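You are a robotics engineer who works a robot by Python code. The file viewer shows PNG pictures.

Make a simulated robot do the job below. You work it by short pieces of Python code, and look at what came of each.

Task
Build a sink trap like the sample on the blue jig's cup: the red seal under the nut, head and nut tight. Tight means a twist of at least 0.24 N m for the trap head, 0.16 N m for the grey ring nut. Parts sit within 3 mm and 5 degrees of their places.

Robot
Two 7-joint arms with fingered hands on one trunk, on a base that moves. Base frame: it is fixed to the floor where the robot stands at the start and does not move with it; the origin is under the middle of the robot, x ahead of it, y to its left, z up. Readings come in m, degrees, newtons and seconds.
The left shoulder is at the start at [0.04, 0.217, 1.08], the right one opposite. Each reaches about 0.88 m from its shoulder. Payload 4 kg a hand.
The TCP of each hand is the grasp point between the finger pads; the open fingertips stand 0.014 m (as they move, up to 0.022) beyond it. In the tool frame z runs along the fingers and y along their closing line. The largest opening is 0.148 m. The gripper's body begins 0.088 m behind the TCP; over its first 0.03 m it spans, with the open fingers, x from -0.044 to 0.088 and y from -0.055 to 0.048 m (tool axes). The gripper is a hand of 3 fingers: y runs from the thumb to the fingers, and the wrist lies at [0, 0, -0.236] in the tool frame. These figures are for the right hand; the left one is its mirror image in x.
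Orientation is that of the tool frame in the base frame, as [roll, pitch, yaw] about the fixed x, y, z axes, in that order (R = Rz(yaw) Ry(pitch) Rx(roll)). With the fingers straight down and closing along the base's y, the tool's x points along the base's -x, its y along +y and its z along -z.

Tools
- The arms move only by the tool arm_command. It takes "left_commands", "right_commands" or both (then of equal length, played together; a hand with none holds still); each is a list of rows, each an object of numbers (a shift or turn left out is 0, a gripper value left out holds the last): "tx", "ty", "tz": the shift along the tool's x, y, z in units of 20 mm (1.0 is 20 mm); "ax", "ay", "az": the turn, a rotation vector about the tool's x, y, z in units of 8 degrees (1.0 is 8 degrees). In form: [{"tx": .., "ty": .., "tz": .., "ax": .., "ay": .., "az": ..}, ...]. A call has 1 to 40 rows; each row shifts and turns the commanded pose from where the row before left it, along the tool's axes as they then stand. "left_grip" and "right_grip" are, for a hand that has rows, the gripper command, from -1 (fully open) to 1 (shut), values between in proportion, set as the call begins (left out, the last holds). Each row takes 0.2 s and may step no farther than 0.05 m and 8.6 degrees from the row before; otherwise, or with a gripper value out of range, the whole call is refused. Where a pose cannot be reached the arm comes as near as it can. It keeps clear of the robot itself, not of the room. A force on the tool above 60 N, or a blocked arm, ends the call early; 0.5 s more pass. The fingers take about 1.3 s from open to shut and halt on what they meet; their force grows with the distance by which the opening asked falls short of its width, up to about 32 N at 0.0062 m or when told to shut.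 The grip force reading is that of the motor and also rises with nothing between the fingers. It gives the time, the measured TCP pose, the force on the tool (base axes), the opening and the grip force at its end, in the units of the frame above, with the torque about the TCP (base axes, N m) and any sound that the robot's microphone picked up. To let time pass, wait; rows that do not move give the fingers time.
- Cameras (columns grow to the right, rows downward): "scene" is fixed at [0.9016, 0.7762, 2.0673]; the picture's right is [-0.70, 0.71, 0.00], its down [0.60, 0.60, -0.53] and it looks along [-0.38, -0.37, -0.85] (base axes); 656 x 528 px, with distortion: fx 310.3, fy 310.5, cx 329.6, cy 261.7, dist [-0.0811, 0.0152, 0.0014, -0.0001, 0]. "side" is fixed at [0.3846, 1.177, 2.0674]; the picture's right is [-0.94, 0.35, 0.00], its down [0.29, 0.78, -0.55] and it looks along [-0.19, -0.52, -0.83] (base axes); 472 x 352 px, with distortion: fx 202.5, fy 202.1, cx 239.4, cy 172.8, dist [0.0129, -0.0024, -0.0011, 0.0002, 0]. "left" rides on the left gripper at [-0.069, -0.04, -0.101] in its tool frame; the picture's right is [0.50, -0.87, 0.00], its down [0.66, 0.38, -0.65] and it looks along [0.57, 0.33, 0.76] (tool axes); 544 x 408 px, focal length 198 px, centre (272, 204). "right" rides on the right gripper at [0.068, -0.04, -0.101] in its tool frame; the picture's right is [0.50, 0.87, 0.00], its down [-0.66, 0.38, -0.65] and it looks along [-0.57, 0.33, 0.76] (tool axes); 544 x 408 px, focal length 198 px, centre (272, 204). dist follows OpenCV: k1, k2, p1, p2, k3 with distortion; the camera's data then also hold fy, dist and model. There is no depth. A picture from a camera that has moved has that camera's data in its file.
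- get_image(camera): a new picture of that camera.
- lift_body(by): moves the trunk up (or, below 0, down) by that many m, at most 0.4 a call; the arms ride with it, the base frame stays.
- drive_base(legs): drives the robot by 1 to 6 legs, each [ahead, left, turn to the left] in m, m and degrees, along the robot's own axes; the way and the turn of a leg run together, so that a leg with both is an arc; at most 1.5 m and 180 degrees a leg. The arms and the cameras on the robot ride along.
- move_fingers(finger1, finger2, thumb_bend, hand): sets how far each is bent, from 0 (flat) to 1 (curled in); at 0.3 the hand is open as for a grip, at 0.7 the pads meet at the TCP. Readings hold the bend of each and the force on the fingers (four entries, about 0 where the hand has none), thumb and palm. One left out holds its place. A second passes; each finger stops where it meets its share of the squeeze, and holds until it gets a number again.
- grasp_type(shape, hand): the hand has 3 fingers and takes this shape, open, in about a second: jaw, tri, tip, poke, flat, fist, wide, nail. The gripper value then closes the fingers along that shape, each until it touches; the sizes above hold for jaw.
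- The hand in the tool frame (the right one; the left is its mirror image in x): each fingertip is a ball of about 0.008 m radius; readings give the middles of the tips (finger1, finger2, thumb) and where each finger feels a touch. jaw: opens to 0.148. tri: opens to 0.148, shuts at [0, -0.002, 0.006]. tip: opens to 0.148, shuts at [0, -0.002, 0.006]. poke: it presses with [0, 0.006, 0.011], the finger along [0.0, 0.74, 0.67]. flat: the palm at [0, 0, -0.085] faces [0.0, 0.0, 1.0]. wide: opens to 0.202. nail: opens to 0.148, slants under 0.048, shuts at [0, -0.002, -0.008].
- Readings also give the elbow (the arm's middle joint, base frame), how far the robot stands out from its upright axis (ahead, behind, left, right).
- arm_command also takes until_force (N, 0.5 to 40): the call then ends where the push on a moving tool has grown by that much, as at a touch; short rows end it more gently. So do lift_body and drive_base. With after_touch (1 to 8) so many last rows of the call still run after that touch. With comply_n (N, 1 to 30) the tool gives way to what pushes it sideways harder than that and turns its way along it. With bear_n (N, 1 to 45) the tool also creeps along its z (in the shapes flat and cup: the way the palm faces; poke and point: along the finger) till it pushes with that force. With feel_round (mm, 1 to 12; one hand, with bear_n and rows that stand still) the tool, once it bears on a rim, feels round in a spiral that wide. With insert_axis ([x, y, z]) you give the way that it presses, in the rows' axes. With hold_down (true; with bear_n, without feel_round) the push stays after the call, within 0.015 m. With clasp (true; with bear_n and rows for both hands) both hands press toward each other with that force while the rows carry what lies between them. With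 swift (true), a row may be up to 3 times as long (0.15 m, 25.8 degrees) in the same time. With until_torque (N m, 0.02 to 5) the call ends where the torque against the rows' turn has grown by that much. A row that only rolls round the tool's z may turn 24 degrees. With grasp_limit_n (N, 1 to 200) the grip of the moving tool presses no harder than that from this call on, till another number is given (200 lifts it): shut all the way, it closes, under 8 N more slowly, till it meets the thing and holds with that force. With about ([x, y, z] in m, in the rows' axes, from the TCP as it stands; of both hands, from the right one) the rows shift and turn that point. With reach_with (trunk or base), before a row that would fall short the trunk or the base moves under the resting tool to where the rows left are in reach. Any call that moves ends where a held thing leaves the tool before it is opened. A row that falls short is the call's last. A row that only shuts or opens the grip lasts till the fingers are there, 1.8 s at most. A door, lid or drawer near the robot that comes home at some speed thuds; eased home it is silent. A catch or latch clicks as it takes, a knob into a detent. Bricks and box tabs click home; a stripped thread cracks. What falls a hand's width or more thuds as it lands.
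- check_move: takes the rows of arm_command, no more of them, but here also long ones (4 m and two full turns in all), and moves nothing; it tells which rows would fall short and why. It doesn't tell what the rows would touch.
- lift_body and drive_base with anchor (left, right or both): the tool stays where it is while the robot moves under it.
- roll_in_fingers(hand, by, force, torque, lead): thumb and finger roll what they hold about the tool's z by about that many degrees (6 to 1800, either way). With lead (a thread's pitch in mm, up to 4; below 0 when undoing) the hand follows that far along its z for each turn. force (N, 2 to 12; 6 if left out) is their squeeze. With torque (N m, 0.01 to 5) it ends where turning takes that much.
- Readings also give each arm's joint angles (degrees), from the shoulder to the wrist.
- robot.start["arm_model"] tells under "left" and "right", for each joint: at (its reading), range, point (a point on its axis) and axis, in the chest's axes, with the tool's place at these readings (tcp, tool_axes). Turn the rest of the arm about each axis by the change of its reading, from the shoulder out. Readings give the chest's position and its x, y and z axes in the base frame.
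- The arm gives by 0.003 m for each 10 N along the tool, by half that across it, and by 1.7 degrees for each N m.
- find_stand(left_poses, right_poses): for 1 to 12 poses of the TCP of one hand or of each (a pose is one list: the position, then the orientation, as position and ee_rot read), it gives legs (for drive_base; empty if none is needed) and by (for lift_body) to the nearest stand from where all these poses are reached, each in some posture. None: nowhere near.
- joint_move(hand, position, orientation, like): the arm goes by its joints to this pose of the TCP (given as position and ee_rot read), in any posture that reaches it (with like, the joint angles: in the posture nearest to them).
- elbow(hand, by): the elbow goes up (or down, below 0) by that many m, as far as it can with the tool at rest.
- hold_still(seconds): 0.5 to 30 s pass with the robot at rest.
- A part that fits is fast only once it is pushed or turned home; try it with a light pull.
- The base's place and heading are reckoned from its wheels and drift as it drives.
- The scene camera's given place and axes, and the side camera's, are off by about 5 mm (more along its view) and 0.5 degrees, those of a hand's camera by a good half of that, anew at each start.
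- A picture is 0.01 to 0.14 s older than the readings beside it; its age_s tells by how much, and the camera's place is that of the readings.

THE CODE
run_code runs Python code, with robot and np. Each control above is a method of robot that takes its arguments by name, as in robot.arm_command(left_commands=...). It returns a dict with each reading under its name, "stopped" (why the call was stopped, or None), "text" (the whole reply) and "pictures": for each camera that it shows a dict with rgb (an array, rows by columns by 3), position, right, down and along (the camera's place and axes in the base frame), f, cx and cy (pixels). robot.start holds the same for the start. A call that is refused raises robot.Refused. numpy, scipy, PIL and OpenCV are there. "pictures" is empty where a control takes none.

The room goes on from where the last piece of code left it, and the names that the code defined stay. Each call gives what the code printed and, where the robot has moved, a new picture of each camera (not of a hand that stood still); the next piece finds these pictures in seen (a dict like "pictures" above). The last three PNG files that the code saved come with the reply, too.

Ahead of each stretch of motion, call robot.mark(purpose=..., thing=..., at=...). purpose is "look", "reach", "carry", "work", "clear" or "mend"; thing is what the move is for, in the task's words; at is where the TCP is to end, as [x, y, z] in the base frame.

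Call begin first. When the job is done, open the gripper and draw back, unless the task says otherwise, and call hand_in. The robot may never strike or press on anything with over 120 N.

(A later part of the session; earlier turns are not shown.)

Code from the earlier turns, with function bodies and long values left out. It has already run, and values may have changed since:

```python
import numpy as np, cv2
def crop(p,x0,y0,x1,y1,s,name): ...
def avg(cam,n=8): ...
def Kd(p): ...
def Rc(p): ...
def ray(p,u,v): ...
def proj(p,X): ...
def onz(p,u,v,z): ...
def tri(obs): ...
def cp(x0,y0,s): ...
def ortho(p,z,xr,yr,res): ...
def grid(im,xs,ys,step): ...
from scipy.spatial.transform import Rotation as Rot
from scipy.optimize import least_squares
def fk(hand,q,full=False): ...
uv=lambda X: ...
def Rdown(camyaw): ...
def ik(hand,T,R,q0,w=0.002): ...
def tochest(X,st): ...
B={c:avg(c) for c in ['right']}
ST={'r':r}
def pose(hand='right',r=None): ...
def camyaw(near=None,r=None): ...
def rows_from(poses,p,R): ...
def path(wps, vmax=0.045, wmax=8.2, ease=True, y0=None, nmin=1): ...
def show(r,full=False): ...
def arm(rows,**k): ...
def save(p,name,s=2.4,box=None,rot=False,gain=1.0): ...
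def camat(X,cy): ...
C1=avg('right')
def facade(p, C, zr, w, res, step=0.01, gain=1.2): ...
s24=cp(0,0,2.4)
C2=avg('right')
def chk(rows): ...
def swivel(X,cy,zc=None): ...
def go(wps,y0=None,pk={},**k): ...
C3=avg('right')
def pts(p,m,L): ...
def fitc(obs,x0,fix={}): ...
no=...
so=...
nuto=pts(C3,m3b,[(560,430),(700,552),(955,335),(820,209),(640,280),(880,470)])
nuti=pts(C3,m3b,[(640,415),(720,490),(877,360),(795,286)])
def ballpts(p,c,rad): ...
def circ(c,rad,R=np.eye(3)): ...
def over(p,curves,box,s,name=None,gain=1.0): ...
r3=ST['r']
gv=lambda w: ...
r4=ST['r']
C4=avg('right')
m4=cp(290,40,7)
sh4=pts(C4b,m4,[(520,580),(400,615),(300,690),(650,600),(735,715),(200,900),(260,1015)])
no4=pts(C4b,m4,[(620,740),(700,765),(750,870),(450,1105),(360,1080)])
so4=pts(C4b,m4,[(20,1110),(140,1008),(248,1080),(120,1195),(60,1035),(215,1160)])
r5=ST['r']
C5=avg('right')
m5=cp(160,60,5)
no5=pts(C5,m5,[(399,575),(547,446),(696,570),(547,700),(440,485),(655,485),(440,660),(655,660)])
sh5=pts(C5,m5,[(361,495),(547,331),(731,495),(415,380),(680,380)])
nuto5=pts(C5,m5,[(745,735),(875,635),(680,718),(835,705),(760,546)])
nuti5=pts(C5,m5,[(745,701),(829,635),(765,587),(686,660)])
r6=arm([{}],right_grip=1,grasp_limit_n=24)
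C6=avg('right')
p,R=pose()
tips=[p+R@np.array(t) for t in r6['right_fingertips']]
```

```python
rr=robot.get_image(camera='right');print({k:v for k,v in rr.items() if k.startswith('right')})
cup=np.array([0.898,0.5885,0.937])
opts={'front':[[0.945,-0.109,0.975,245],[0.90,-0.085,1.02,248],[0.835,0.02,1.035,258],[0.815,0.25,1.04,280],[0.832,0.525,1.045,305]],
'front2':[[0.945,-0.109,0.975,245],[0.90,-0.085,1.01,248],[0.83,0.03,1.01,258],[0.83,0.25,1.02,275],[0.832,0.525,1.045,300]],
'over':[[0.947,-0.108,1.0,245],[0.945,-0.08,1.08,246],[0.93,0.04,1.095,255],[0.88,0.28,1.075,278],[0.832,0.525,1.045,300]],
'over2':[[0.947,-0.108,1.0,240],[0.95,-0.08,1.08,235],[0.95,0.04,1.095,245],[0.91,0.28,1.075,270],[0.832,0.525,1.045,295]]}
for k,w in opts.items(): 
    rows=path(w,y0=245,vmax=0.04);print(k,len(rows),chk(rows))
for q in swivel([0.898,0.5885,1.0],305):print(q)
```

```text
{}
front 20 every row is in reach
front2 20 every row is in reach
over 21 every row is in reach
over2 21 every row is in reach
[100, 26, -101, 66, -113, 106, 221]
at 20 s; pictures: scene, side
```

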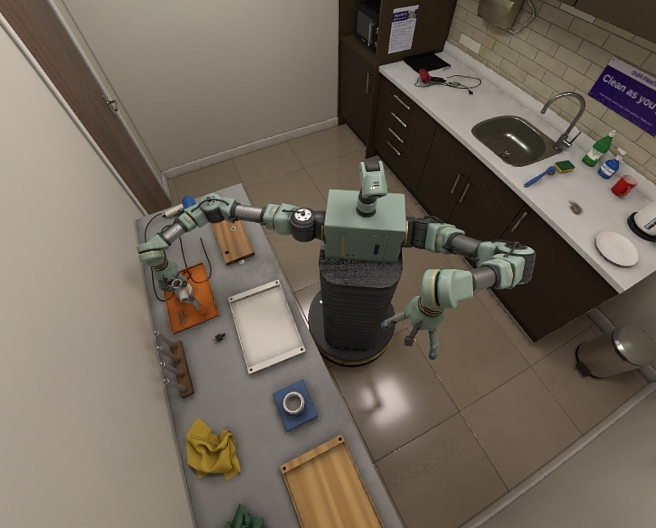

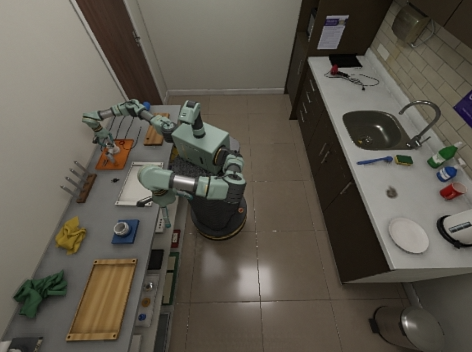

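```python
robot.mark(purpose='carry',thing='trap head',at=[0.898,0.5885,1.0])
r=go([[0.947,-0.108,0.968,245]],y0=245,pk=dict(vmax=0.015))
print(r['right_fingertips'],r.get('right_touch'))
ff=r['right_finger forces']
if r['stopped'] is None and min(ff[0],ff[1],ff[4])>2 and 0.038<r['right_grip_width']<0.052:
    r=go([[0.89,-0.09,1.015,248],[0.83,0.02,1.03,260],[0.815,0.25,1.04,288],[0.853,0.512,1.045,325]],y0=245,pk=dict(vmax=0.04))
    if r: print(r['right_fingertips'],r.get('right_touch'))
C7=avg('right');r7=ST['r']
save(C7,'a.png',5,(180,30,440,260),gain=1.2)
```

```text
time=22.0; stopped=None; position=[0.9471, -0.108, 0.9643]; ee_rot=[-179.5, 0.1, 34.9]; force=[-0.5, 0.9, -0.8]; ft_torque=[-0.01, 0.0, 0.04]; grip_width=0.047; gripper_force=23.4; finger forces=[15.7, 16.8, 0.0, 0.1, 15.5, 0.0]; joint angles=[90.2, 103.1, -86.9, 68.5, -128.7, 114.2, -157.1]; chest position=[0.3077, 0.3473, 1.1872]
  >> ["right joints allow a turn about the tool's z of: [340.0, -10.0]"]
[[0.0261, 0.0151, 0.0051], [-0.0209, 0.0113, 0.0048], [-0.0001, -0.0316, 0.0051]] [[0.0265, 0.0136, 0.0135], [-0.0211, 0.009, 0.0142], [0.0009, -0.0313, 0.0114]]
time=26.4; stopped=None; position=[0.8517, 0.5118, 1.0435]; ee_rot=[-179.9, 0.2, 115.5]; force=[0.2, -0.2, -0.7]; ft_torque=[-0.02, -0.03, -0.02]; grip_width=0.0469; gripper_force=24.4; finger forces=[18.0, 18.5, 0.0, 0.0, 17.8, 0.0]; joint angles=[97.3, 40.0, -83.9, 93.3, -127.9, 125.3, -155.1]; chest position=[0.3084, 0.3498, 1.1867]
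  >> ["right joints allow a turn about the tool's z of: [350.0, -20.0]"]
[[0.0261, 0.0151, 0.0051], [-0.0209, 0.0113, 0.0048], [-0.0001, -0.0316, 0.0051]] [[0.0262, 0.0134, 0.0142], [-0.0217, 0.0094, 0.0143], [0.0008, -0.0305, 0.0111]]
at 26 s; pictures: scene, right, side, a.png
```

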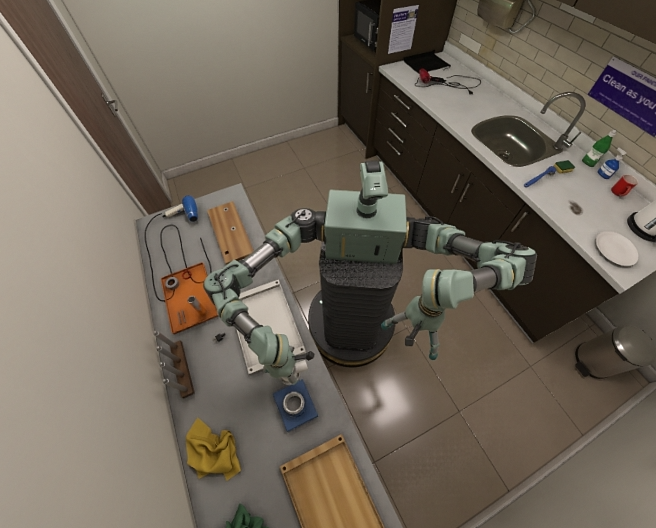

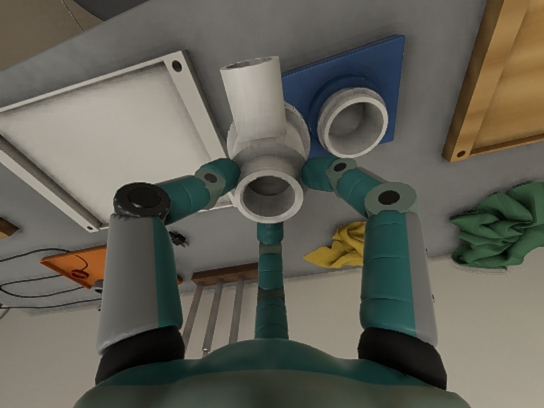

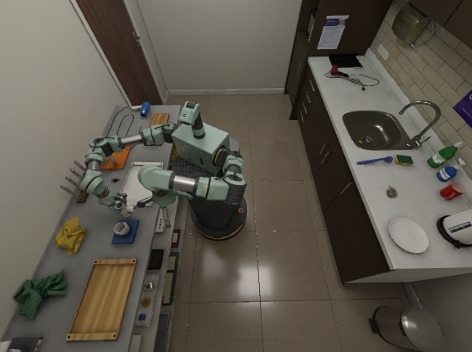

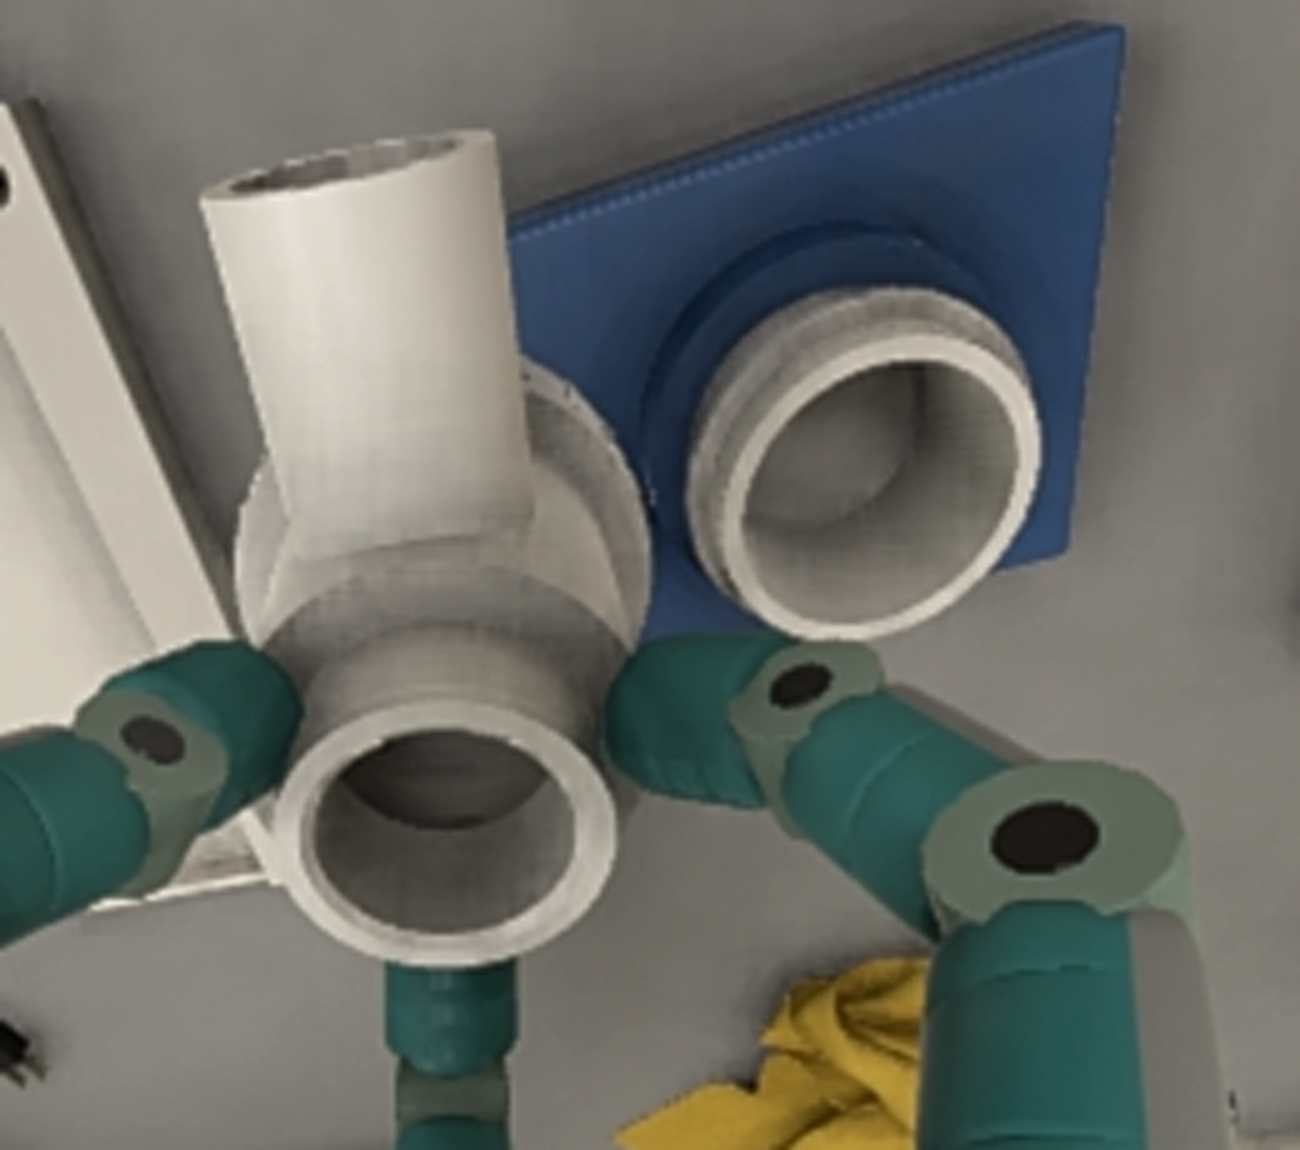

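```python
from scipy.ndimage import map_coordinates, gaussian_filter1d
def edges(p,c,rad,sign,angs=None,R=np.eye(3),w=2.0,chan=None,thr=4):
    # sign: +1 brighter outward, -1 darker outward, 0 any. returns pixel obs
    g=p['rgb'].astype(float); g=g.mean(2) if chan is None else g@np.array(chan,float)
    angs=np.arange(0,360,6) if angs is None else np.array(angs)
    t=np.radians(angs);D=np.outer(np.cos(t),R[:,0])+np.outer(np.sin(t),R[:,1]);Tn=-np.outer(np.sin(t),R[:,0])+np.outer(np.cos(t),R[:,1])
    a=proj(p,np.array(c)+rad*D);b=proj(p,np.array(c)+rad*D+1e-4*Tn);o=proj(p,np.array(c)+(rad+1e-4)*D)
    out=[];s=np.arange(-w-.5,w+.51,0.1)
    for q,q2,q3 in zip(a,b,o):
        tg=(q2-q)/np.linalg.norm(q2-q);n=np.array([tg[1],-tg[0]]);n*=np.sign(n@(q3-q))
        if not(3<q[0]<g.shape[1]-3 and 3<q[1]<g.shape[0]-3):continue
        pr=np.mean([map_coordinates(g,[q[1]+s*n[1]+k*tg[1],q[0]+s*n[0]+k*tg[0]],order=3,prefilter=False) for k in(-.7,0,.7)],0)
        d=np.gradient(pr,0.1);d=d*sign if sign else np.abs(d)
        i=np.argmax(d[5:-5])+5
        if d[i]>thr and 5<i<len(s)-6: out.append((p,)+tuple(q+s[i]*n))
    return out
def fitr(obs,x0,fix={}):
    x,e=fitc(obs,x0,fix)
    for it in range(2):
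        res=np.array([np.linalg.norm(onz(*o,x[2])[:2]-x[:2])-x[3] for o in obs])
        keep=np.abs(res)<max(2.5*np.median(np.abs(res))*1.48,0.0002)
        o2=[o for o,k in zip(obs,keep) if k];x,e=fitc(o2,x,fix)
    return x,e,len(o2)
def ring(views,x0,sign,fix={},**k):
    x=np.array(x0,float)
    for it in range(2):
        obs=sum([edges(p,x[:3],x[3],sign,**k) for p in views],[])
        x,e,n=fitr(obs,x,fix)
    return x,e,n,obs
m7=cp(180,30,5)
co7=pts(C7,m7,[(720,530),(835,640),(1040,440),(910,333),(780,400),(970,590)])
ci7=pts(C7,m7,[(743,530),(835,623),(1017,440),(910,361),(800,410),(950,578)])
xo,_=fitc(co7,[.9,.59,.937,.03],{'z':.937});xi,_=fitc(ci7,[.9,.59,.937,.026],{'z':.937});print(xo,xi)
xo,e,n,obs_co=ring([C7],xo,-1,{'z':.937});print('cup o',xo,e,n)
xi,e,n,obs_ci=ring([C7],xi,+1,{'z':.937});print('cup i',xi,e,n)
for P_,o in ((B['right'],s24(478,472)),(C1,s24(472,461))):
    c=onz(P_,*o,.937);a,e,n,ob=ring([P_],[c[0],c[1],.937,xo[3]],-1,{'z':.937},w=1.5);b,e2,n2,ob2=ring([P_],[c[0],c[1],.937,xi[3]],1,{'z':.937},w=1.5);print(a,e,n,b,e2,n2)
    obs_co+=ob;obs_ci+=ob2
print('all',fitr(obs_co,xo),fitr(obs_ci,xi))
p7,R7=pose('right',r7)
zs=p7[2]-0.0135
hn=pts(C7,m7,[(275,835),(445,700),(617,830),(445,967)])
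hs=pts(C7,m7,[(445,560),(320,605),(570,600),(265,660),(625,660)])
hc=pts(C7,m7,[(234,570),(652,560),(262,455),(610,425),(535,360),(640,640),(245,635)])
print('neck',fitc(hn,[.85,.51,zs+.0195,.022],{'z':zs+.0195}),'shoulder',fitc(hs,[.85,.51,zs,.03],{'z':zs}),'collar',fitc(hc,[.85,.51,zs-.05,.037],{'z':zs-.0507}))
def tipc(r):
    T=np.array(r['right_fingertips'])[:,:2]
    c=np.linalg.solve(2*(T[1:]-T[0]),(T[1:]**2).sum(1)-(T[0]**2).sum());return c,np.linalg.norm(T[0]-c)
c,rad=tipc(r7);print('tips centre',c,rad,p7+R7@np.r_[c,0])
print('cam in tool',(R7.T@(C7['position']-p7)).round(4))
```

```text
[0.8989 0.5832 0.937  0.032 ] [0.8987 0.5831 0.937  0.0272]
cup o [0.8989 0.583  0.937  0.0319] 0.13 57
cup i [0.8989 0.583  0.937  0.0276] 0.09 56
[0.8986 0.5887 0.937  0.0323] 0.25 60 [0.8984 0.5886 0.937  0.0271] 0.24 60
[0.8972 0.5859 0.937  0.0321] 0.24 54 [0.8972 0.5858 0.937  0.0271] 0.23 60
all (array([0.8957, 0.5835, 0.9417, 0.0316]), 1.38, 179) (array([0.8957, 0.5834, 0.9416, 0.0269]), 1.31, 180)
neck (array([0.8495, 0.5098, 1.0495, 0.0212]), 0.05) shoulder (array([0.8481, 0.5106, 1.03  , 0.027 ]), 0.26) collar (array([0.8462, 0.5104, 0.9793, 0.0372]), 0.75)
tips centre [ 0.0039225  -0.00315727] 0.02872576091985803 [0.84716162 0.51398115 1.04349182]
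cam in tool [ 0.0681 -0.0402 -0.1015]
at 26 s; pictures: none, as the robot has not moved
```

```python
def blob(p,u,v,rad=3.5):
    g=p['rgb'].astype(float).mean(2)
    for it in range(3):
        Y,X=np.mgrid[int(v)-8:int(v)+9,int(u)-8:int(u)+9];m=(X-u)**2+(Y-v)**2<=rad**2
        G=g[Y,X];hi=np.percentile(G[m],75);w=np.clip(hi-G-0.2*(hi-G[m].min()),0,None)*m
        u,v=(w*X).sum()/w.sum(),(w*Y).sum()/w.sum()
    return u,v
Bv=B['right']
PT={'H1':[(Bv,*blob(Bv,*s24(306,247),4.5)),(C1,*blob(C1,*s24(416,170),5))],
    'H2':[(Bv,*blob(Bv,*s24(565,255),4)),(C1,*blob(C1,*s24(663,320),4)),(C7,*blob(C7,176,66,7.5))],
    'H3':[(C2,*blob(C2,*s24(787,261),5.5))],
    'W1':[(Bv,*blob(Bv,*s24(440,548),2.5)),(C7,*blob(C7,461,154,4))],
    'W2':[(Bv,*blob(Bv,*s24(601,545),2.5)),(C1,*blob(C1,*s24(526,554),2.5))],
    'TC':[(C3,*s24(614,469)),(C2,*s24(1139,289)),(C4,*m5(445,802)),(C5,*m5(203,807)),(C6,*m5(187,878))],
    'TC2':[(C3,*s24(904,446)),(C5,*m5(908,755)),(C6,*m5(942,820))],
    'J1':[(C7,*m7(1125,28)),(Bv,*s24(560,486)),(C1,*s24(524,489))],
    'J2':[(C7,*m7(1070,553)),(C1,*s24(416,451))]}
print(proj(C7,[[0.9387,0.379,0.872],[0.806,0.075,0.872]]))
for k,o in PT.items():
    if len(o)>1: print(k,tri(o))
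save(C7,'a.png',2.4)
```

```text
[[239.45089147 199.76741618]
 [ 80.3540099  223.9925079 ]]
H1 (array([0.9382, 0.3794, 0.8734]), [0.0014, 0.0014])
H2 (array([0.7469, 0.4531, 0.8771]), [0.0021, 0.0013, 0.0016])
W1 (array([1.034 , 0.6955, 0.8954]), [0.0001, 0.0001])
W2 (array([0.8607, 0.7774, 0.8728]), [0.0009, 0.0009])
TC (array([ 0.8031, -0.1799,  0.8619]), [0.0007, 0.0023, 0.0007, 0.0004, 0.0019])
TC2 (array([ 0.9912, -0.2409,  0.867 ]), [0.001, 0.0014, 0.0009])
J1 (array([0.8638, 0.6689, 0.874 ]), [0.0025, 0.0034, 0.0024])
J2 (array([0.9717, 0.6287, 0.88  ]), [0.0016, 0.0016])
at 26 s; pictures: a.png
```

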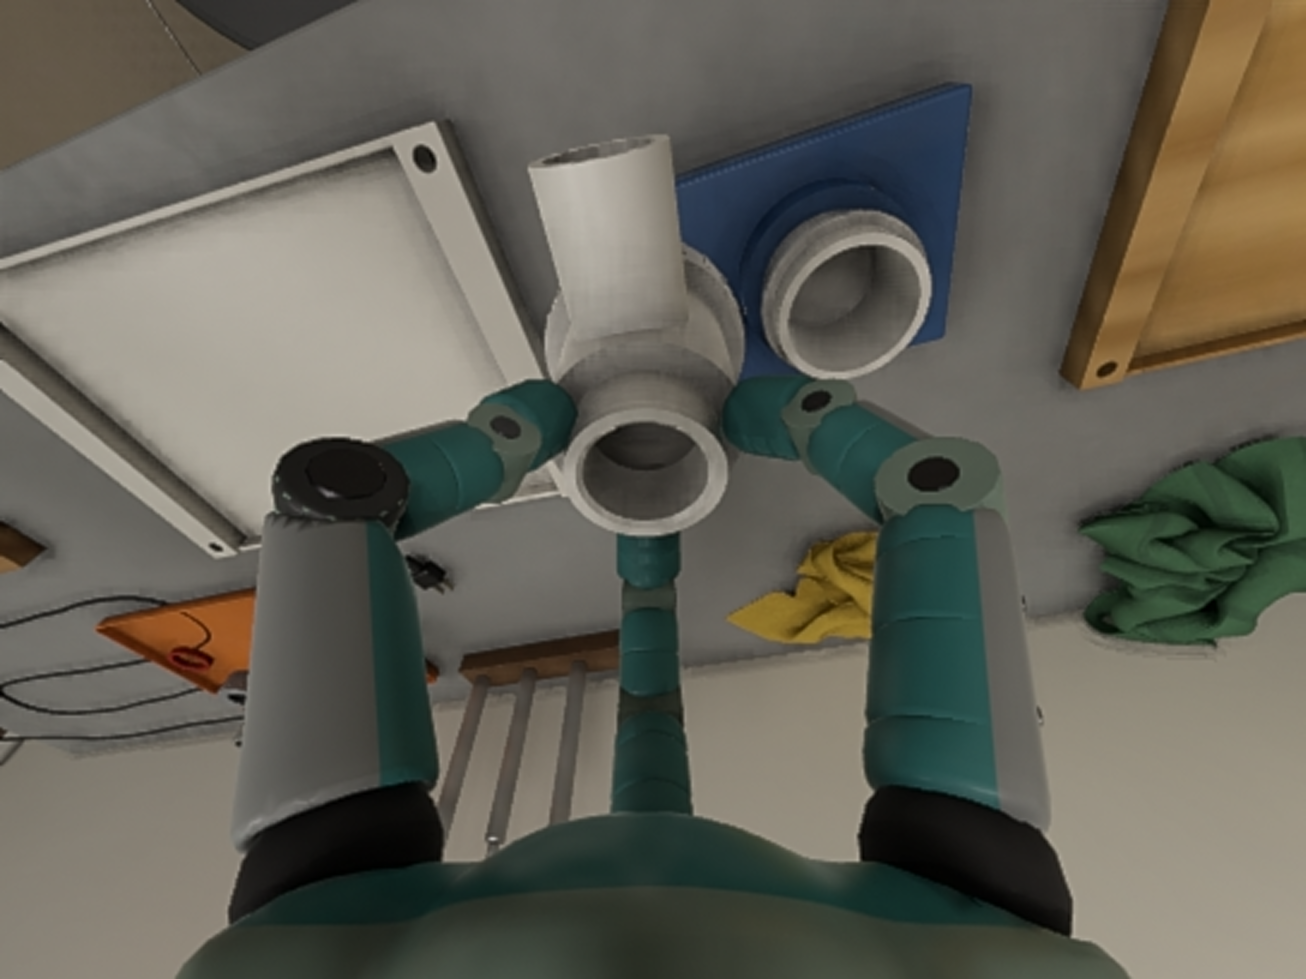

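```python
PT['H3'].append((C7,*blob(C7,89.7,227.5,2.8)))
PT['H3'].append((C3,*blob(C3,133.5,0.5,0.1)) if False else PT['H3'][0]);PT['H3'].pop()
PT['TC'].append((C7,*s24(96,628)))
del PT['W1']
RG={}
def addring(name,views,x0,sign,grp=None,**k):
    obs=[]
    for v in views:
        x,e,n,o=ring([v],x0,sign,{'z':x0[2]},**k)
        res=np.array([np.linalg.norm(onz(*q,x[2])[:2]-x[:2])-x[3] for q in o])
        o=[q for q,t in zip(o,res) if abs(t)<max(2.5*e/1000,0.0002)]
        print(name,x,e,len(o));obs+=o[::3]
    RG[name]=dict(obs=obs,x0=np.array(x0,float),grp=grp or name)
RG['cup_o']=dict(obs=obs_co[::3],x0=np.array([.897,.585,.94,.0316]),grp='cup')
RG['cup_i']=dict(obs=obs_ci[::3],x0=np.array([.897,.585,.94,.027]),grp='cup')
RG['h0_o']=dict(obs=no,x0=np.array([.8867,-.083,.94,.0216]),grp='h0')
RG['h1_o']=dict(obs=no4+no5,x0=np.array([.9475,-.1074,.94,.0216]),grp='h1')
RG['nut_o']=dict(obs=nuto+nuto5,x0=np.array([.965,-.178,.88,.027]),grp='nut')
RG['nut_i']=dict(obs=nuti+nuti5,x0=np.array([.965,-.178,.88,.016]),grp='nut')
RG['seal_o']=dict(obs=so+so4,x0=np.array([.893,-.18,.858,.0216]),grp='seal')
RG['h7_o']=dict(obs=hn,x0=np.array([.8495,.5098,1.0495,.0216]),grp='h7')
RADKEY={'h0_o':'neck','h1_o':'neck','h7_o':'neck'}
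def corr(p,m,d=None):
    R=Rc(p);t=np.array(p['position'],float)
    t2=t+R@m[:3];R2=R@Rot.from_rotvec(m[3:6]).as_matrix()
    if d is not None: t2=t2+d[:3];R2=Rot.from_rotvec(d[3:]).as_matrix()@R2
    q=dict(p);q.update(position=t2,right=R2[:,0],down=R2[:,1],along=R2[:,2]);return q
def BA(extra=None,sp=0.0006,sr=0.12,verbose=True):
    views={}
    for o in sum(PT.values(),[])+sum([g['obs'] for g in RG.values()],[]): views[id(o[0])]=o[0]
    vi={k:i for i,k in enumerate(views)};x0=[0.]*(6+6*len(vi));ix={}
    def add(k,v):
        if k not in ix: ix[k]=slice(len(x0),len(x0)+len(v));x0.extend(v)
    for k,o in PT.items(): add(k,list(tri(o)[0]))
    for k,g in RG.items(): add('c_'+g['grp'],list(g['x0'][:3]));add('r_'+RADKEY.get(k,k),[g['x0'][3]])
    def bundle(obs):
        out={}
        for o in obs: out.setdefault(id(o[0]),[]).append([(o[1]-272)/198.4,(o[2]-204)/198.4,1])
        return {k:np.array(v) for k,v in out.items()}
    Pb={k:bundle(o) for k,o in PT.items()};Rb={k:bundle(g['obs']) for k,g in RG.items()}
    def f(x):
        m=x[:6];res=[m[:3]/0.003,m[3:]/np.radians(0.4)];cam={}
        for k,i in vi.items():
            d=x[6+6*i:12+6*i];q=corr(views[k],m,d);cam[k]=(q['position'],Rc(q));res+=[d[:3]/sp,d[3:]/np.radians(sr)]
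        for k,b in Pb.items():
            for v,D in b.items():
                t,R=cam[v];Xc=R.T@(x[ix[k]]-t);res.append((Xc[:2]/Xc[2]-D[0,:2])*198.4/(0.3 if k[0] in 'HW' else 0.7))
        for k,b in Rb.items():
            c=x[ix['c_'+RG[k]['grp']]];rad=x[ix['r_'+RADKEY.get(k,k)]][0]
            for v,D in b.items():
                t,R=cam[v];W=D@R.T;s=(c[2]-t[2])/W[:,2];X=t+W*s[:,None]
                res.append((np.linalg.norm(X[:,:2]-c[:2],axis=1)-rad)/s*198.4/0.5)
        if extra: res+=extra(x,ix)
        return np.concatenate([np.atleast_1d(a) for a in res])
    s=least_squares(f,np.array(x0),x_scale=0.001,loss='soft_l1')
    cov=np.linalg.pinv(s.jac.T@s.jac);sd=np.sqrt(np.diag(cov))
    if verbose:
        print('cost',s.cost,'n',len(s.fun),'mount mm',(s.x[:3]*1000).round(2),(sd[:3]*1000).round(2),'deg',np.degrees(s.x[3:6]).round(2),np.degrees(sd[3:6]).round(2))
        print(' '.join('%s %s'%(k,s.x[v].round(4).tolist()) for k,v in ix.items()))
        for k,i in vi.items(): print('   view',(s.x[6+6*i:9+6*i]*1000).round(1),np.degrees(s.x[9+6*i:12+6*i]).round(2))
    return s.x[:6],{k:s.x[v] for k,v in ix.items()},{k:corr(views[k],s.x[:6],s.x[6+6*i:12+6*i]) for k,i in vi.items()}
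M,FE,VW=BA()
print('tips centre',p7+R7@np.r_[c,0])
```

```text
cost 28.145607667976638 n 297 mount mm [ 1.69 -2.51 -1.92] [1.16 2.97 3.22] deg [ 0.02 -0.18 -0.01] [0.19 0.15 0.19]
H1 [0.9376, 0.3759, 0.8727] H2 [0.7454, 0.452, 0.8714] H3 [0.819, 0.08, 0.873] W2 [0.8606, 0.7747, 0.8723] TC [0.8075, -0.1754, 0.8648] TC2 [0.9932, -0.2391, 0.8659] J1 [0.866, 0.6722, 0.8668] J2 [0.9758, 0.6329, 0.873] c_cup [0.898, 0.5854, 0.9352] r_cup_o [0.0322] r_cup_i [0.0276] c_h0 [0.8904, -0.0786, 0.9416] r_neck [0.0216] c_h1 [0.9496, -0.1052, 0.9401] c_nut [0.968, -0.1792, 0.8748] r_nut_o [0.0274] r_nut_i [0.0166] c_seal [0.8958, -0.1763, 0.8597] r_seal_o [0.0218] c_h7 [0.849, 0.5115, 1.0476]
   view [-0.2 -0.3 -0. ] [-0.06  0.05 -0.06]
   view [-0.1  0.3  0.1] [0.1  0.02 0.02]
   view [ 0.2 -0.1  0. ] [-0.08 -0.03 -0.01]
   view [ 0.3 -0.1  0.1] [-0.   -0.05  0.09]
   view [ 0.  -0.1  0. ] [-0.02 -0.03 -0.01]
   view [ 0. -0. -0.] [-0. -0.  0.]
   view [-0.2 -0.   0.5] [-0.    0.03 -0.03]
   view [ 0.2  0.2 -0.2] [ 0.04 -0.05  0.  ]
   view [-0.2  0.1 -0.5] [ 0.02  0.04 -0.01]
tips centre [0.84716162 0.51398115 1.04349182]
at 26 s; pictures: none, as the robot has not moved
```

```python
dl=FE['c_cup'][:2]-FE['c_h7'][:2]
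tgt=p7[:2]+dl;print(tgt)
go([[tgt[0]-0.008,tgt[1]-0.012,1.038,327],[tgt[0],tgt[1],1.024,327]],y0=325,pk=dict(vmax=0.025))
C8=avg('right');r8=ST['r']
q=corr(C8,M);cc=FE['c_cup']
over(q,[proj(q,circ(cc,0.0322)),proj(q,circ(cc-[0,0,0.02],0.036)),proj(q,circ([cc[0],cc[1],r8['right_position'][2]+0.0045],0.0216)),proj(q,circ([cc[0],cc[1],r8['right_position'][2]-0.066],0.037))],(200,30,350,240),5.5,'a.png',1.1);
```

```text
[0.90069019 0.58565881]
time=28.8; stopped=None; position=[0.9005, 0.5881, 1.0233]; ee_rot=[179.8, -0.1, 116.5]; force=[-0.7, 0.6, -0.9]; ft_torque=[-0.01, 0.0, -0.01]; grip_width=0.0469; gripper_force=24.1; finger forces=[18.2, 18.4, 0.0, 0.1, 17.8, 0.0]; joint angles=[95.9, 27.2, -86.5, 68.0, -128.9, 120.3, -166.4]; chest position=[0.3092, 0.3513, 1.1871]
  >> ["right joints allow a turn about the tool's z of: [350.0, -10.0]"]
at 29 s; pictures: scene, right, side, a.png
```

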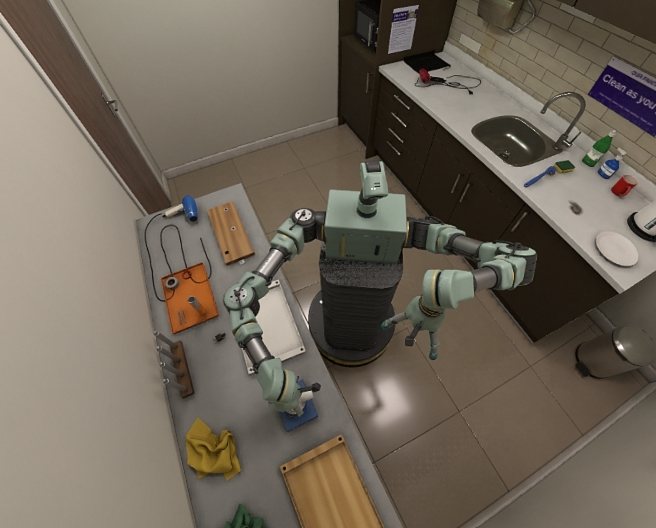

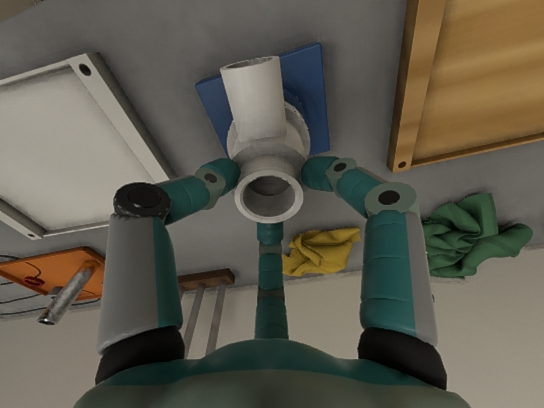

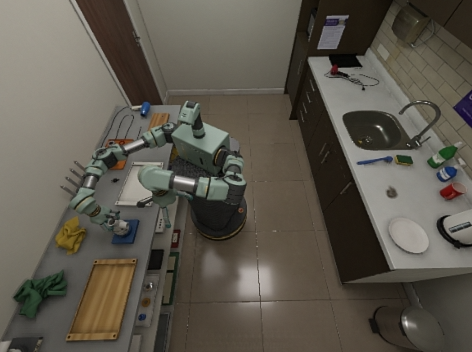

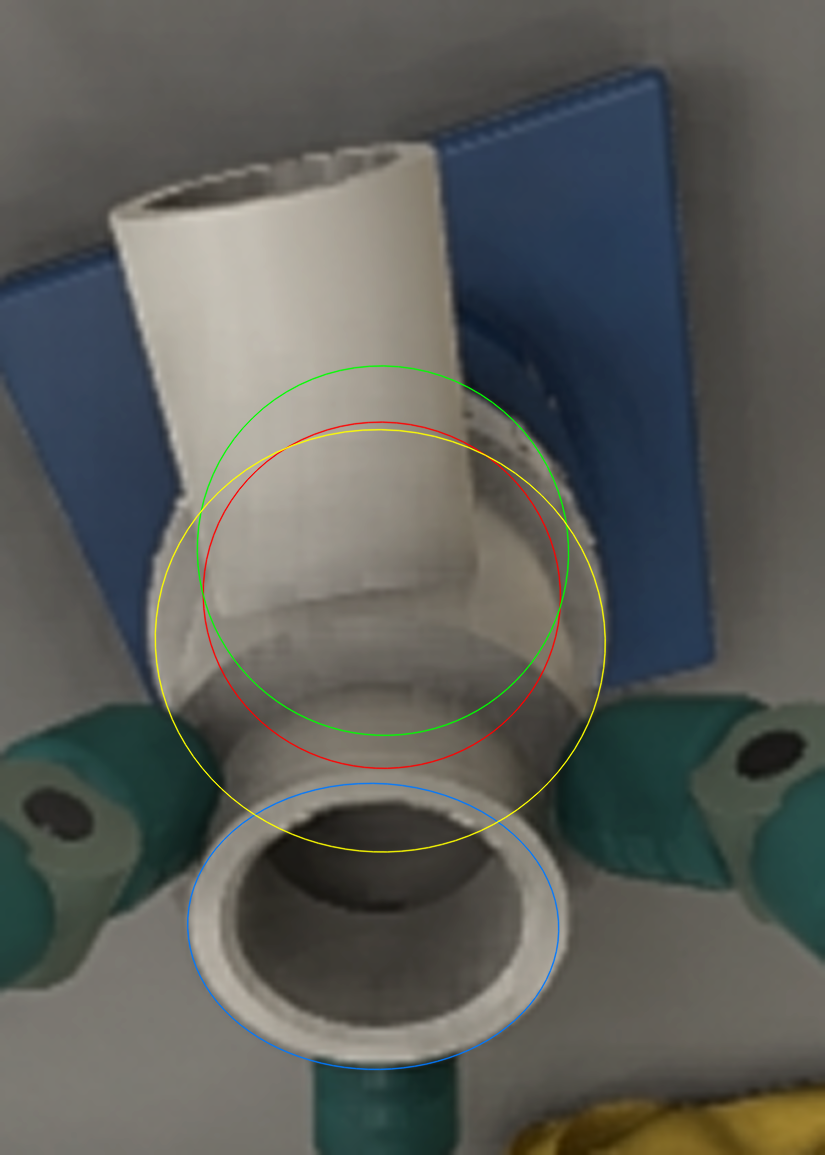

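```python
r9=arm([dict(tz=0.075)]*20,until_force=4)
print(r9['right_fingertips'],r9.get('right_touch'))
```

```text
time=30.9; stopped=stopped in row 8 (right hand): the force on the tool changed by as much as was asked; the commanded pose now lies on the row's line, as far along as the tool got; position=[0.9015, 0.5848, 1.0168]; ee_rot=[179.7, -0.1, 116.5]; force=[-0.8, -0.8, 1.4]; ft_torque=[0.05, -0.03, 0.03]; grip_width=0.0469; gripper_force=24.0; finger forces=[18.6, 18.8, 0.0, 0.1, 18.7, 0.0]; joint angles=[95.1, 27.6, -86.5, 68.5, -128.9, 119.4, -165.8]; chest position=[0.3089, 0.3512, 1.1871]
  >> ["right joints allow a turn about the tool's z of: [350.0, -10.0]", "stopped in row 8 (right hand): the force on the tool changed by as much as was asked; the commanded pose now lies on the row's line, as far along as the tool got"]
[[0.0261, 0.0151, 0.0051], [-0.0209, 0.0113, 0.0048], [-0.0001, -0.0316, 0.0051]] [[0.0254, 0.0142, 0.0143], [-0.0226, 0.0088, 0.0138], [0.0006, -0.0318, 0.013]]
at 31 s; pictures: scene, right, side
```

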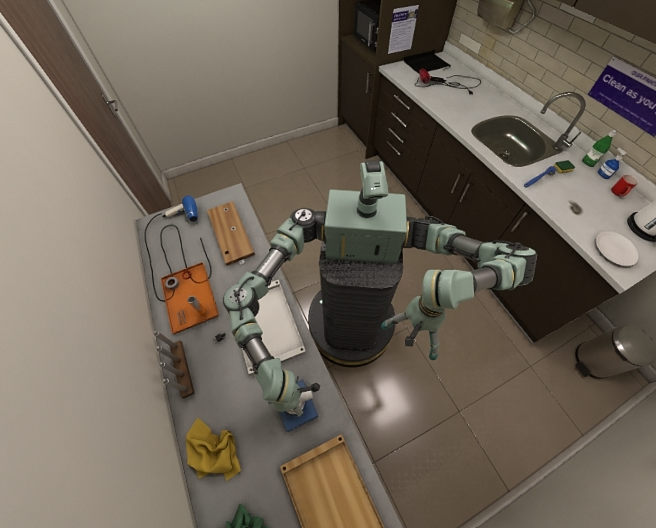

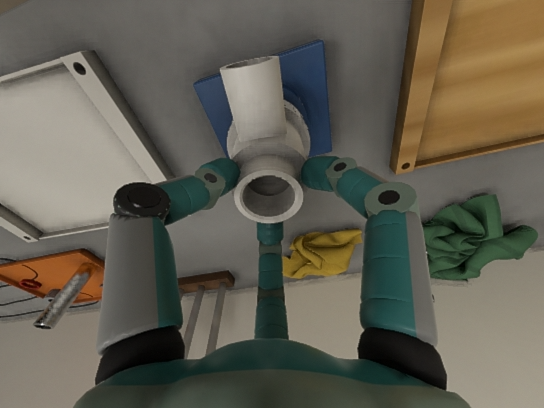

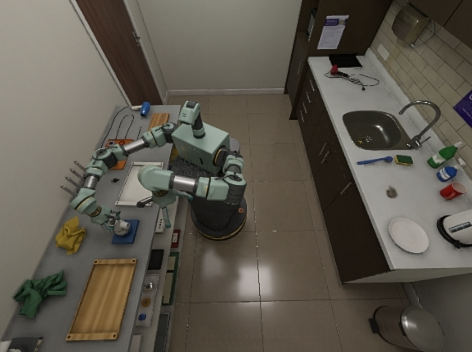

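```python
robot.mark(purpose='work',thing='trap head',at=[0.9,0.586,1.01])
r10=arm([{}]*5,bear_n=8)
print(r10['right_mean force'],r10['right_fingertips'])
C9=avg('right');Sd=avg('side')
q=corr(C9,M)
m8=cp(200,30,5.5)
over(q,[proj(q,circ(cc,0.0322)),proj(q,circ(cc-[0,0,0.02],0.036)),proj(q,circ([cc[0],cc[1],r10['right_position'][2]+0.0045],0.0216)),proj(q,circ([cc[0],cc[1],r10['right_position'][2]-0.066],0.037))],(200,30,350,240),5.5,'a.png',1.1);
save(Sd,'b.png',14,(95,195,155,255),gain=1.4)
```

```text
time=32.1; stopped=None; position=[0.901, 0.5845, 1.0164]; ee_rot=[179.4, -0.1, 116.3]; force=[-1.8, -1.0, 8.7]; ft_torque=[0.05, -0.1, -0.01]; grip_width=0.0468; gripper_force=23.8; finger forces=[19.1, 19.9, 0.0, 0.0, 19.6, 0.0]; joint angles=[95.0, 27.7, -86.4, 68.8, -128.9, 119.0, -165.5]; chest position=[0.3077, 0.3503, 1.1882]
  >> ["right joints allow a turn about the tool's z of: [350.0, -10.0]"]
[-0.35, 0.02, 4.89] [[0.0272, 0.0152, 0.0046], [-0.0209, 0.0113, 0.0048], [-0.0001, -0.0316, 0.0051]]
at 32 s; pictures: scene, side, a.png, b.png
```

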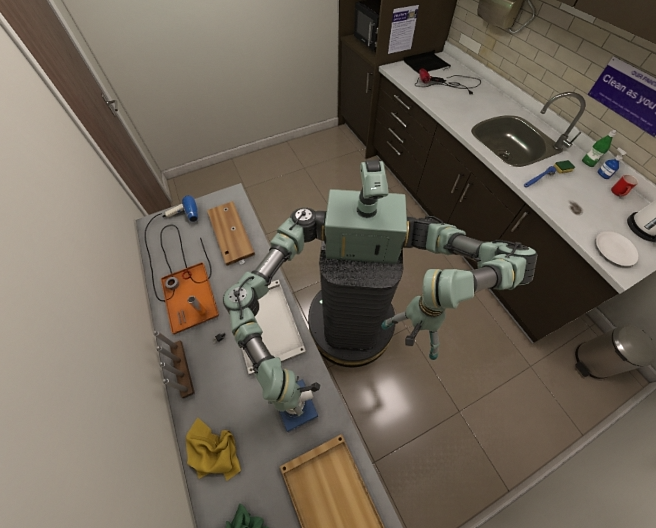

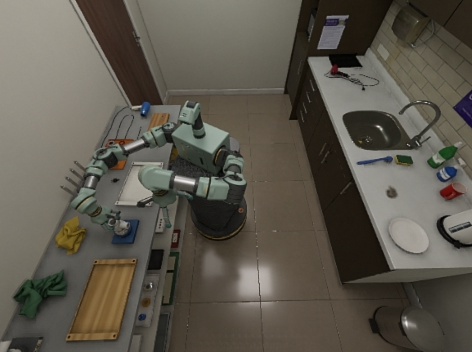

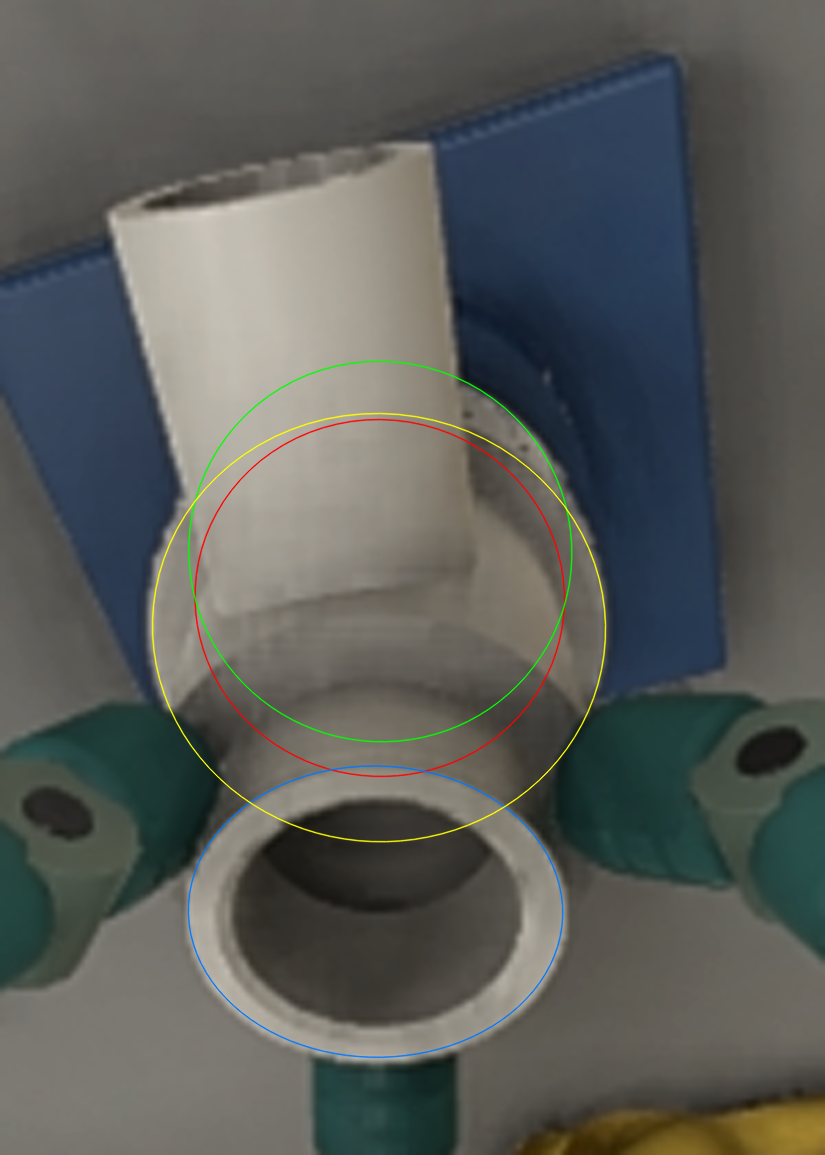

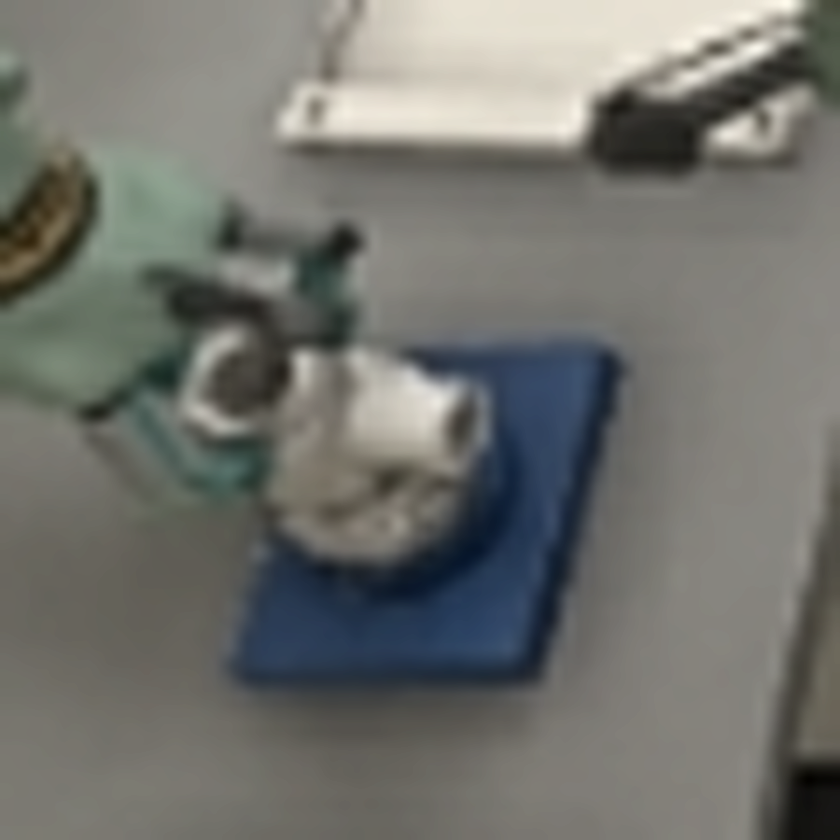

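```python
r11=arm([{}]*3,bear_n=10,feel_round=3)
print(r11.get('right_mean force'),r11['right_fingertips'])
C10=avg('right')
q=corr(C10,M)
over(q,[proj(q,circ([cc[0],cc[1],r11['right_position'][2]+0.0045],0.0216)),proj(q,circ([cc[0],cc[1],r11['right_position'][2]-0.066],0.037))],(200,30,350,240),5.5,'a.png',1.1);
```

```text
time=48.7; stopped=None; position=[0.9035, 0.5849, 1.0118]; ee_rot=[-179.7, 0.1, 117.5]; force=[2.3, 0.5, 4.4]; ft_torque=[0.1, -0.15, 0.05]; grip_width=0.0464; gripper_force=23.4; finger forces=[22.3, 22.9, 0.0, 0.0, 17.8, 0.0]; joint angles=[95.8, 27.5, -88.9, 67.4, -126.2, 117.4, -166.8]; chest position=[0.3093, 0.3501, 1.1865]
  >> ["right joints allow a turn about the tool's z of: [360.0, -10.0]", 'the right tool went since the first touch: [0.0034, -0.001, -0.0047]']
[0.59, 0.71, 4.26] [[0.0272, 0.0152, 0.0046], [-0.0209, 0.0113, 0.0048], [-0.0001, -0.0316, 0.0051]]
at 49 s; pictures: scene, right, side, a.png
```

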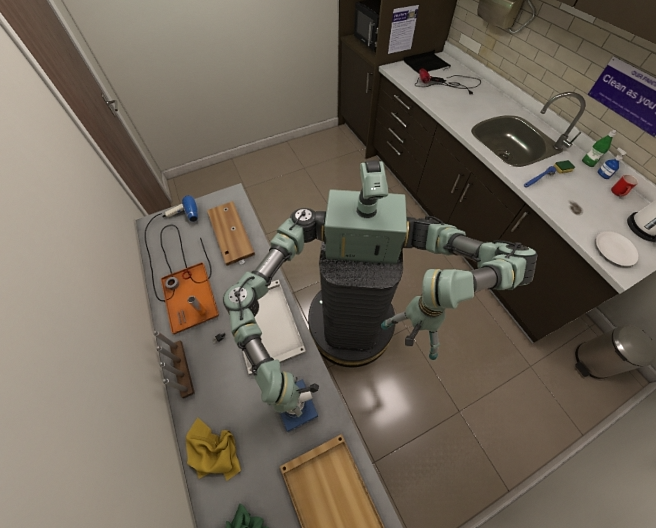

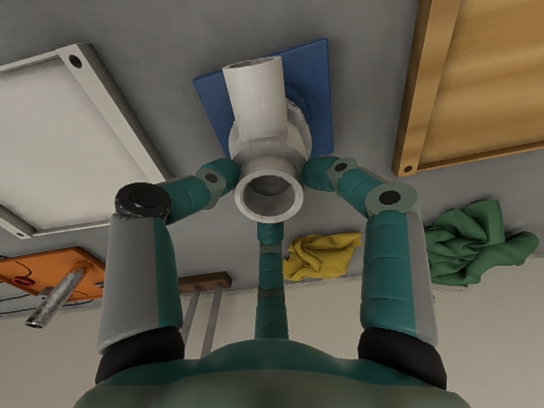

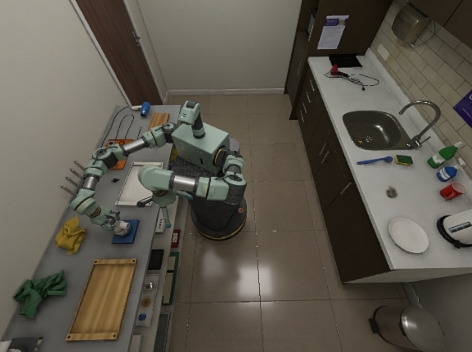

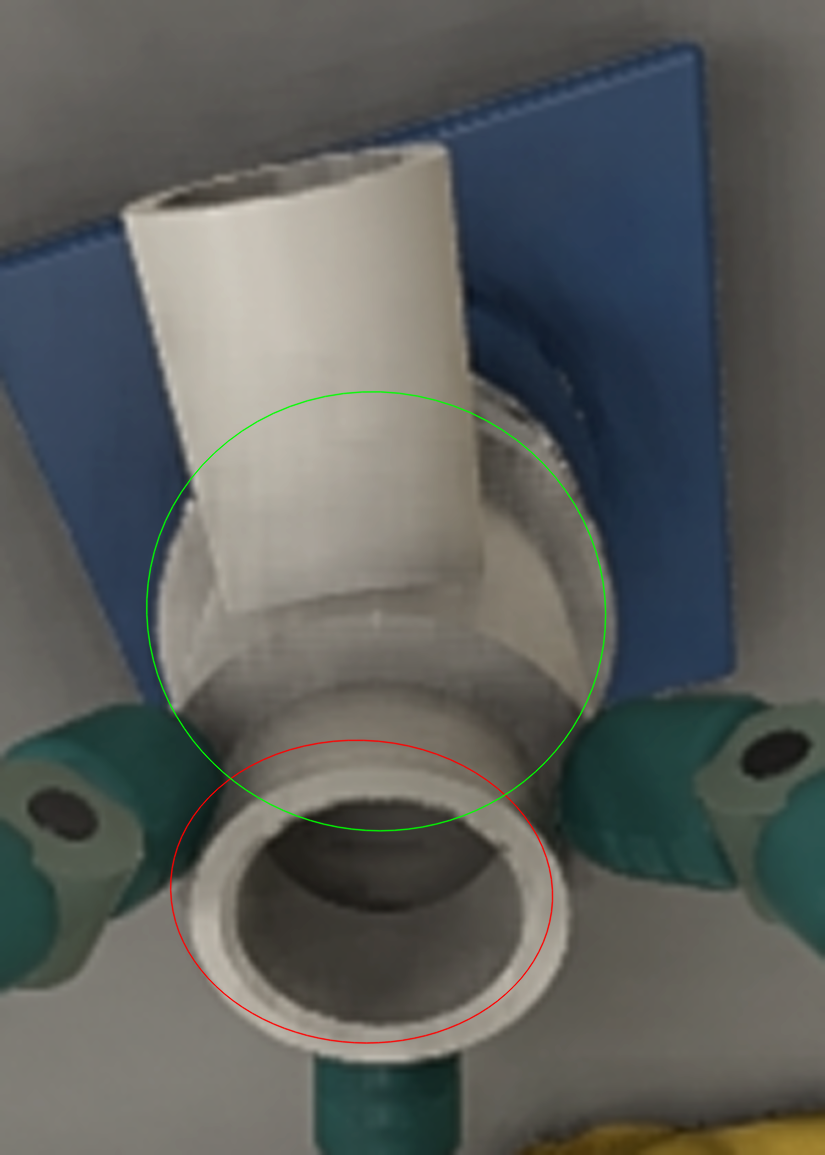

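```python
def wrow(d,az=0.):
    _,R=pose();t=R.T@np.array(d,float)/0.02
    return dict(tx=float(t[0]),ty=float(t[1]),tz=float(t[2]),az=az/8)
r12=arm([wrow([0.0005,0.0002,0])]*2+[{}]*8,bear_n=10)
print(r12.get('right_mean force'),r12['right_fingertips'],r12.get('right_touch'))
C11=avg('right')
q=corr(C11,M)
over(q,[proj(q,circ([cc[0],cc[1],r12['right_position'][2]+0.0045],0.0216)),proj(q,circ([cc[0],cc[1],r12['right_position'][2]-0.066],0.037))],(200,30,350,240),5.5,'a.png',1.1);
```

```text
time=50.9; stopped=None; position=[0.904, 0.5852, 1.0117]; ee_rot=[-179.6, 0.1, 117.4]; force=[-0.7, -1.1, 9.3]; ft_torque=[0.07, -0.1, 0.07]; grip_width=0.0461; gripper_force=23.8; finger forces=[21.4, 22.5, 0.1, 0.0, 19.9, 0.1]; joint angles=[95.8, 27.1, -89.1, 66.5, -126.0, 117.4, -167.3]; chest position=[0.308, 0.3489, 1.1879]
  >> ["right joints allow a turn about the tool's z of: [360.0, -10.0]"]
[0.35, -1.0, 9.23] [[0.0272, 0.0152, 0.0046], [-0.0209, 0.0113, 0.0048], [-0.0001, -0.0316, 0.0051]] [[0.0257, 0.0137, 0.0138], [-0.0222, 0.0094, 0.0142], [0.0014, -0.0322, 0.0122]]
at 51 s; pictures: scene, side, a.png
```

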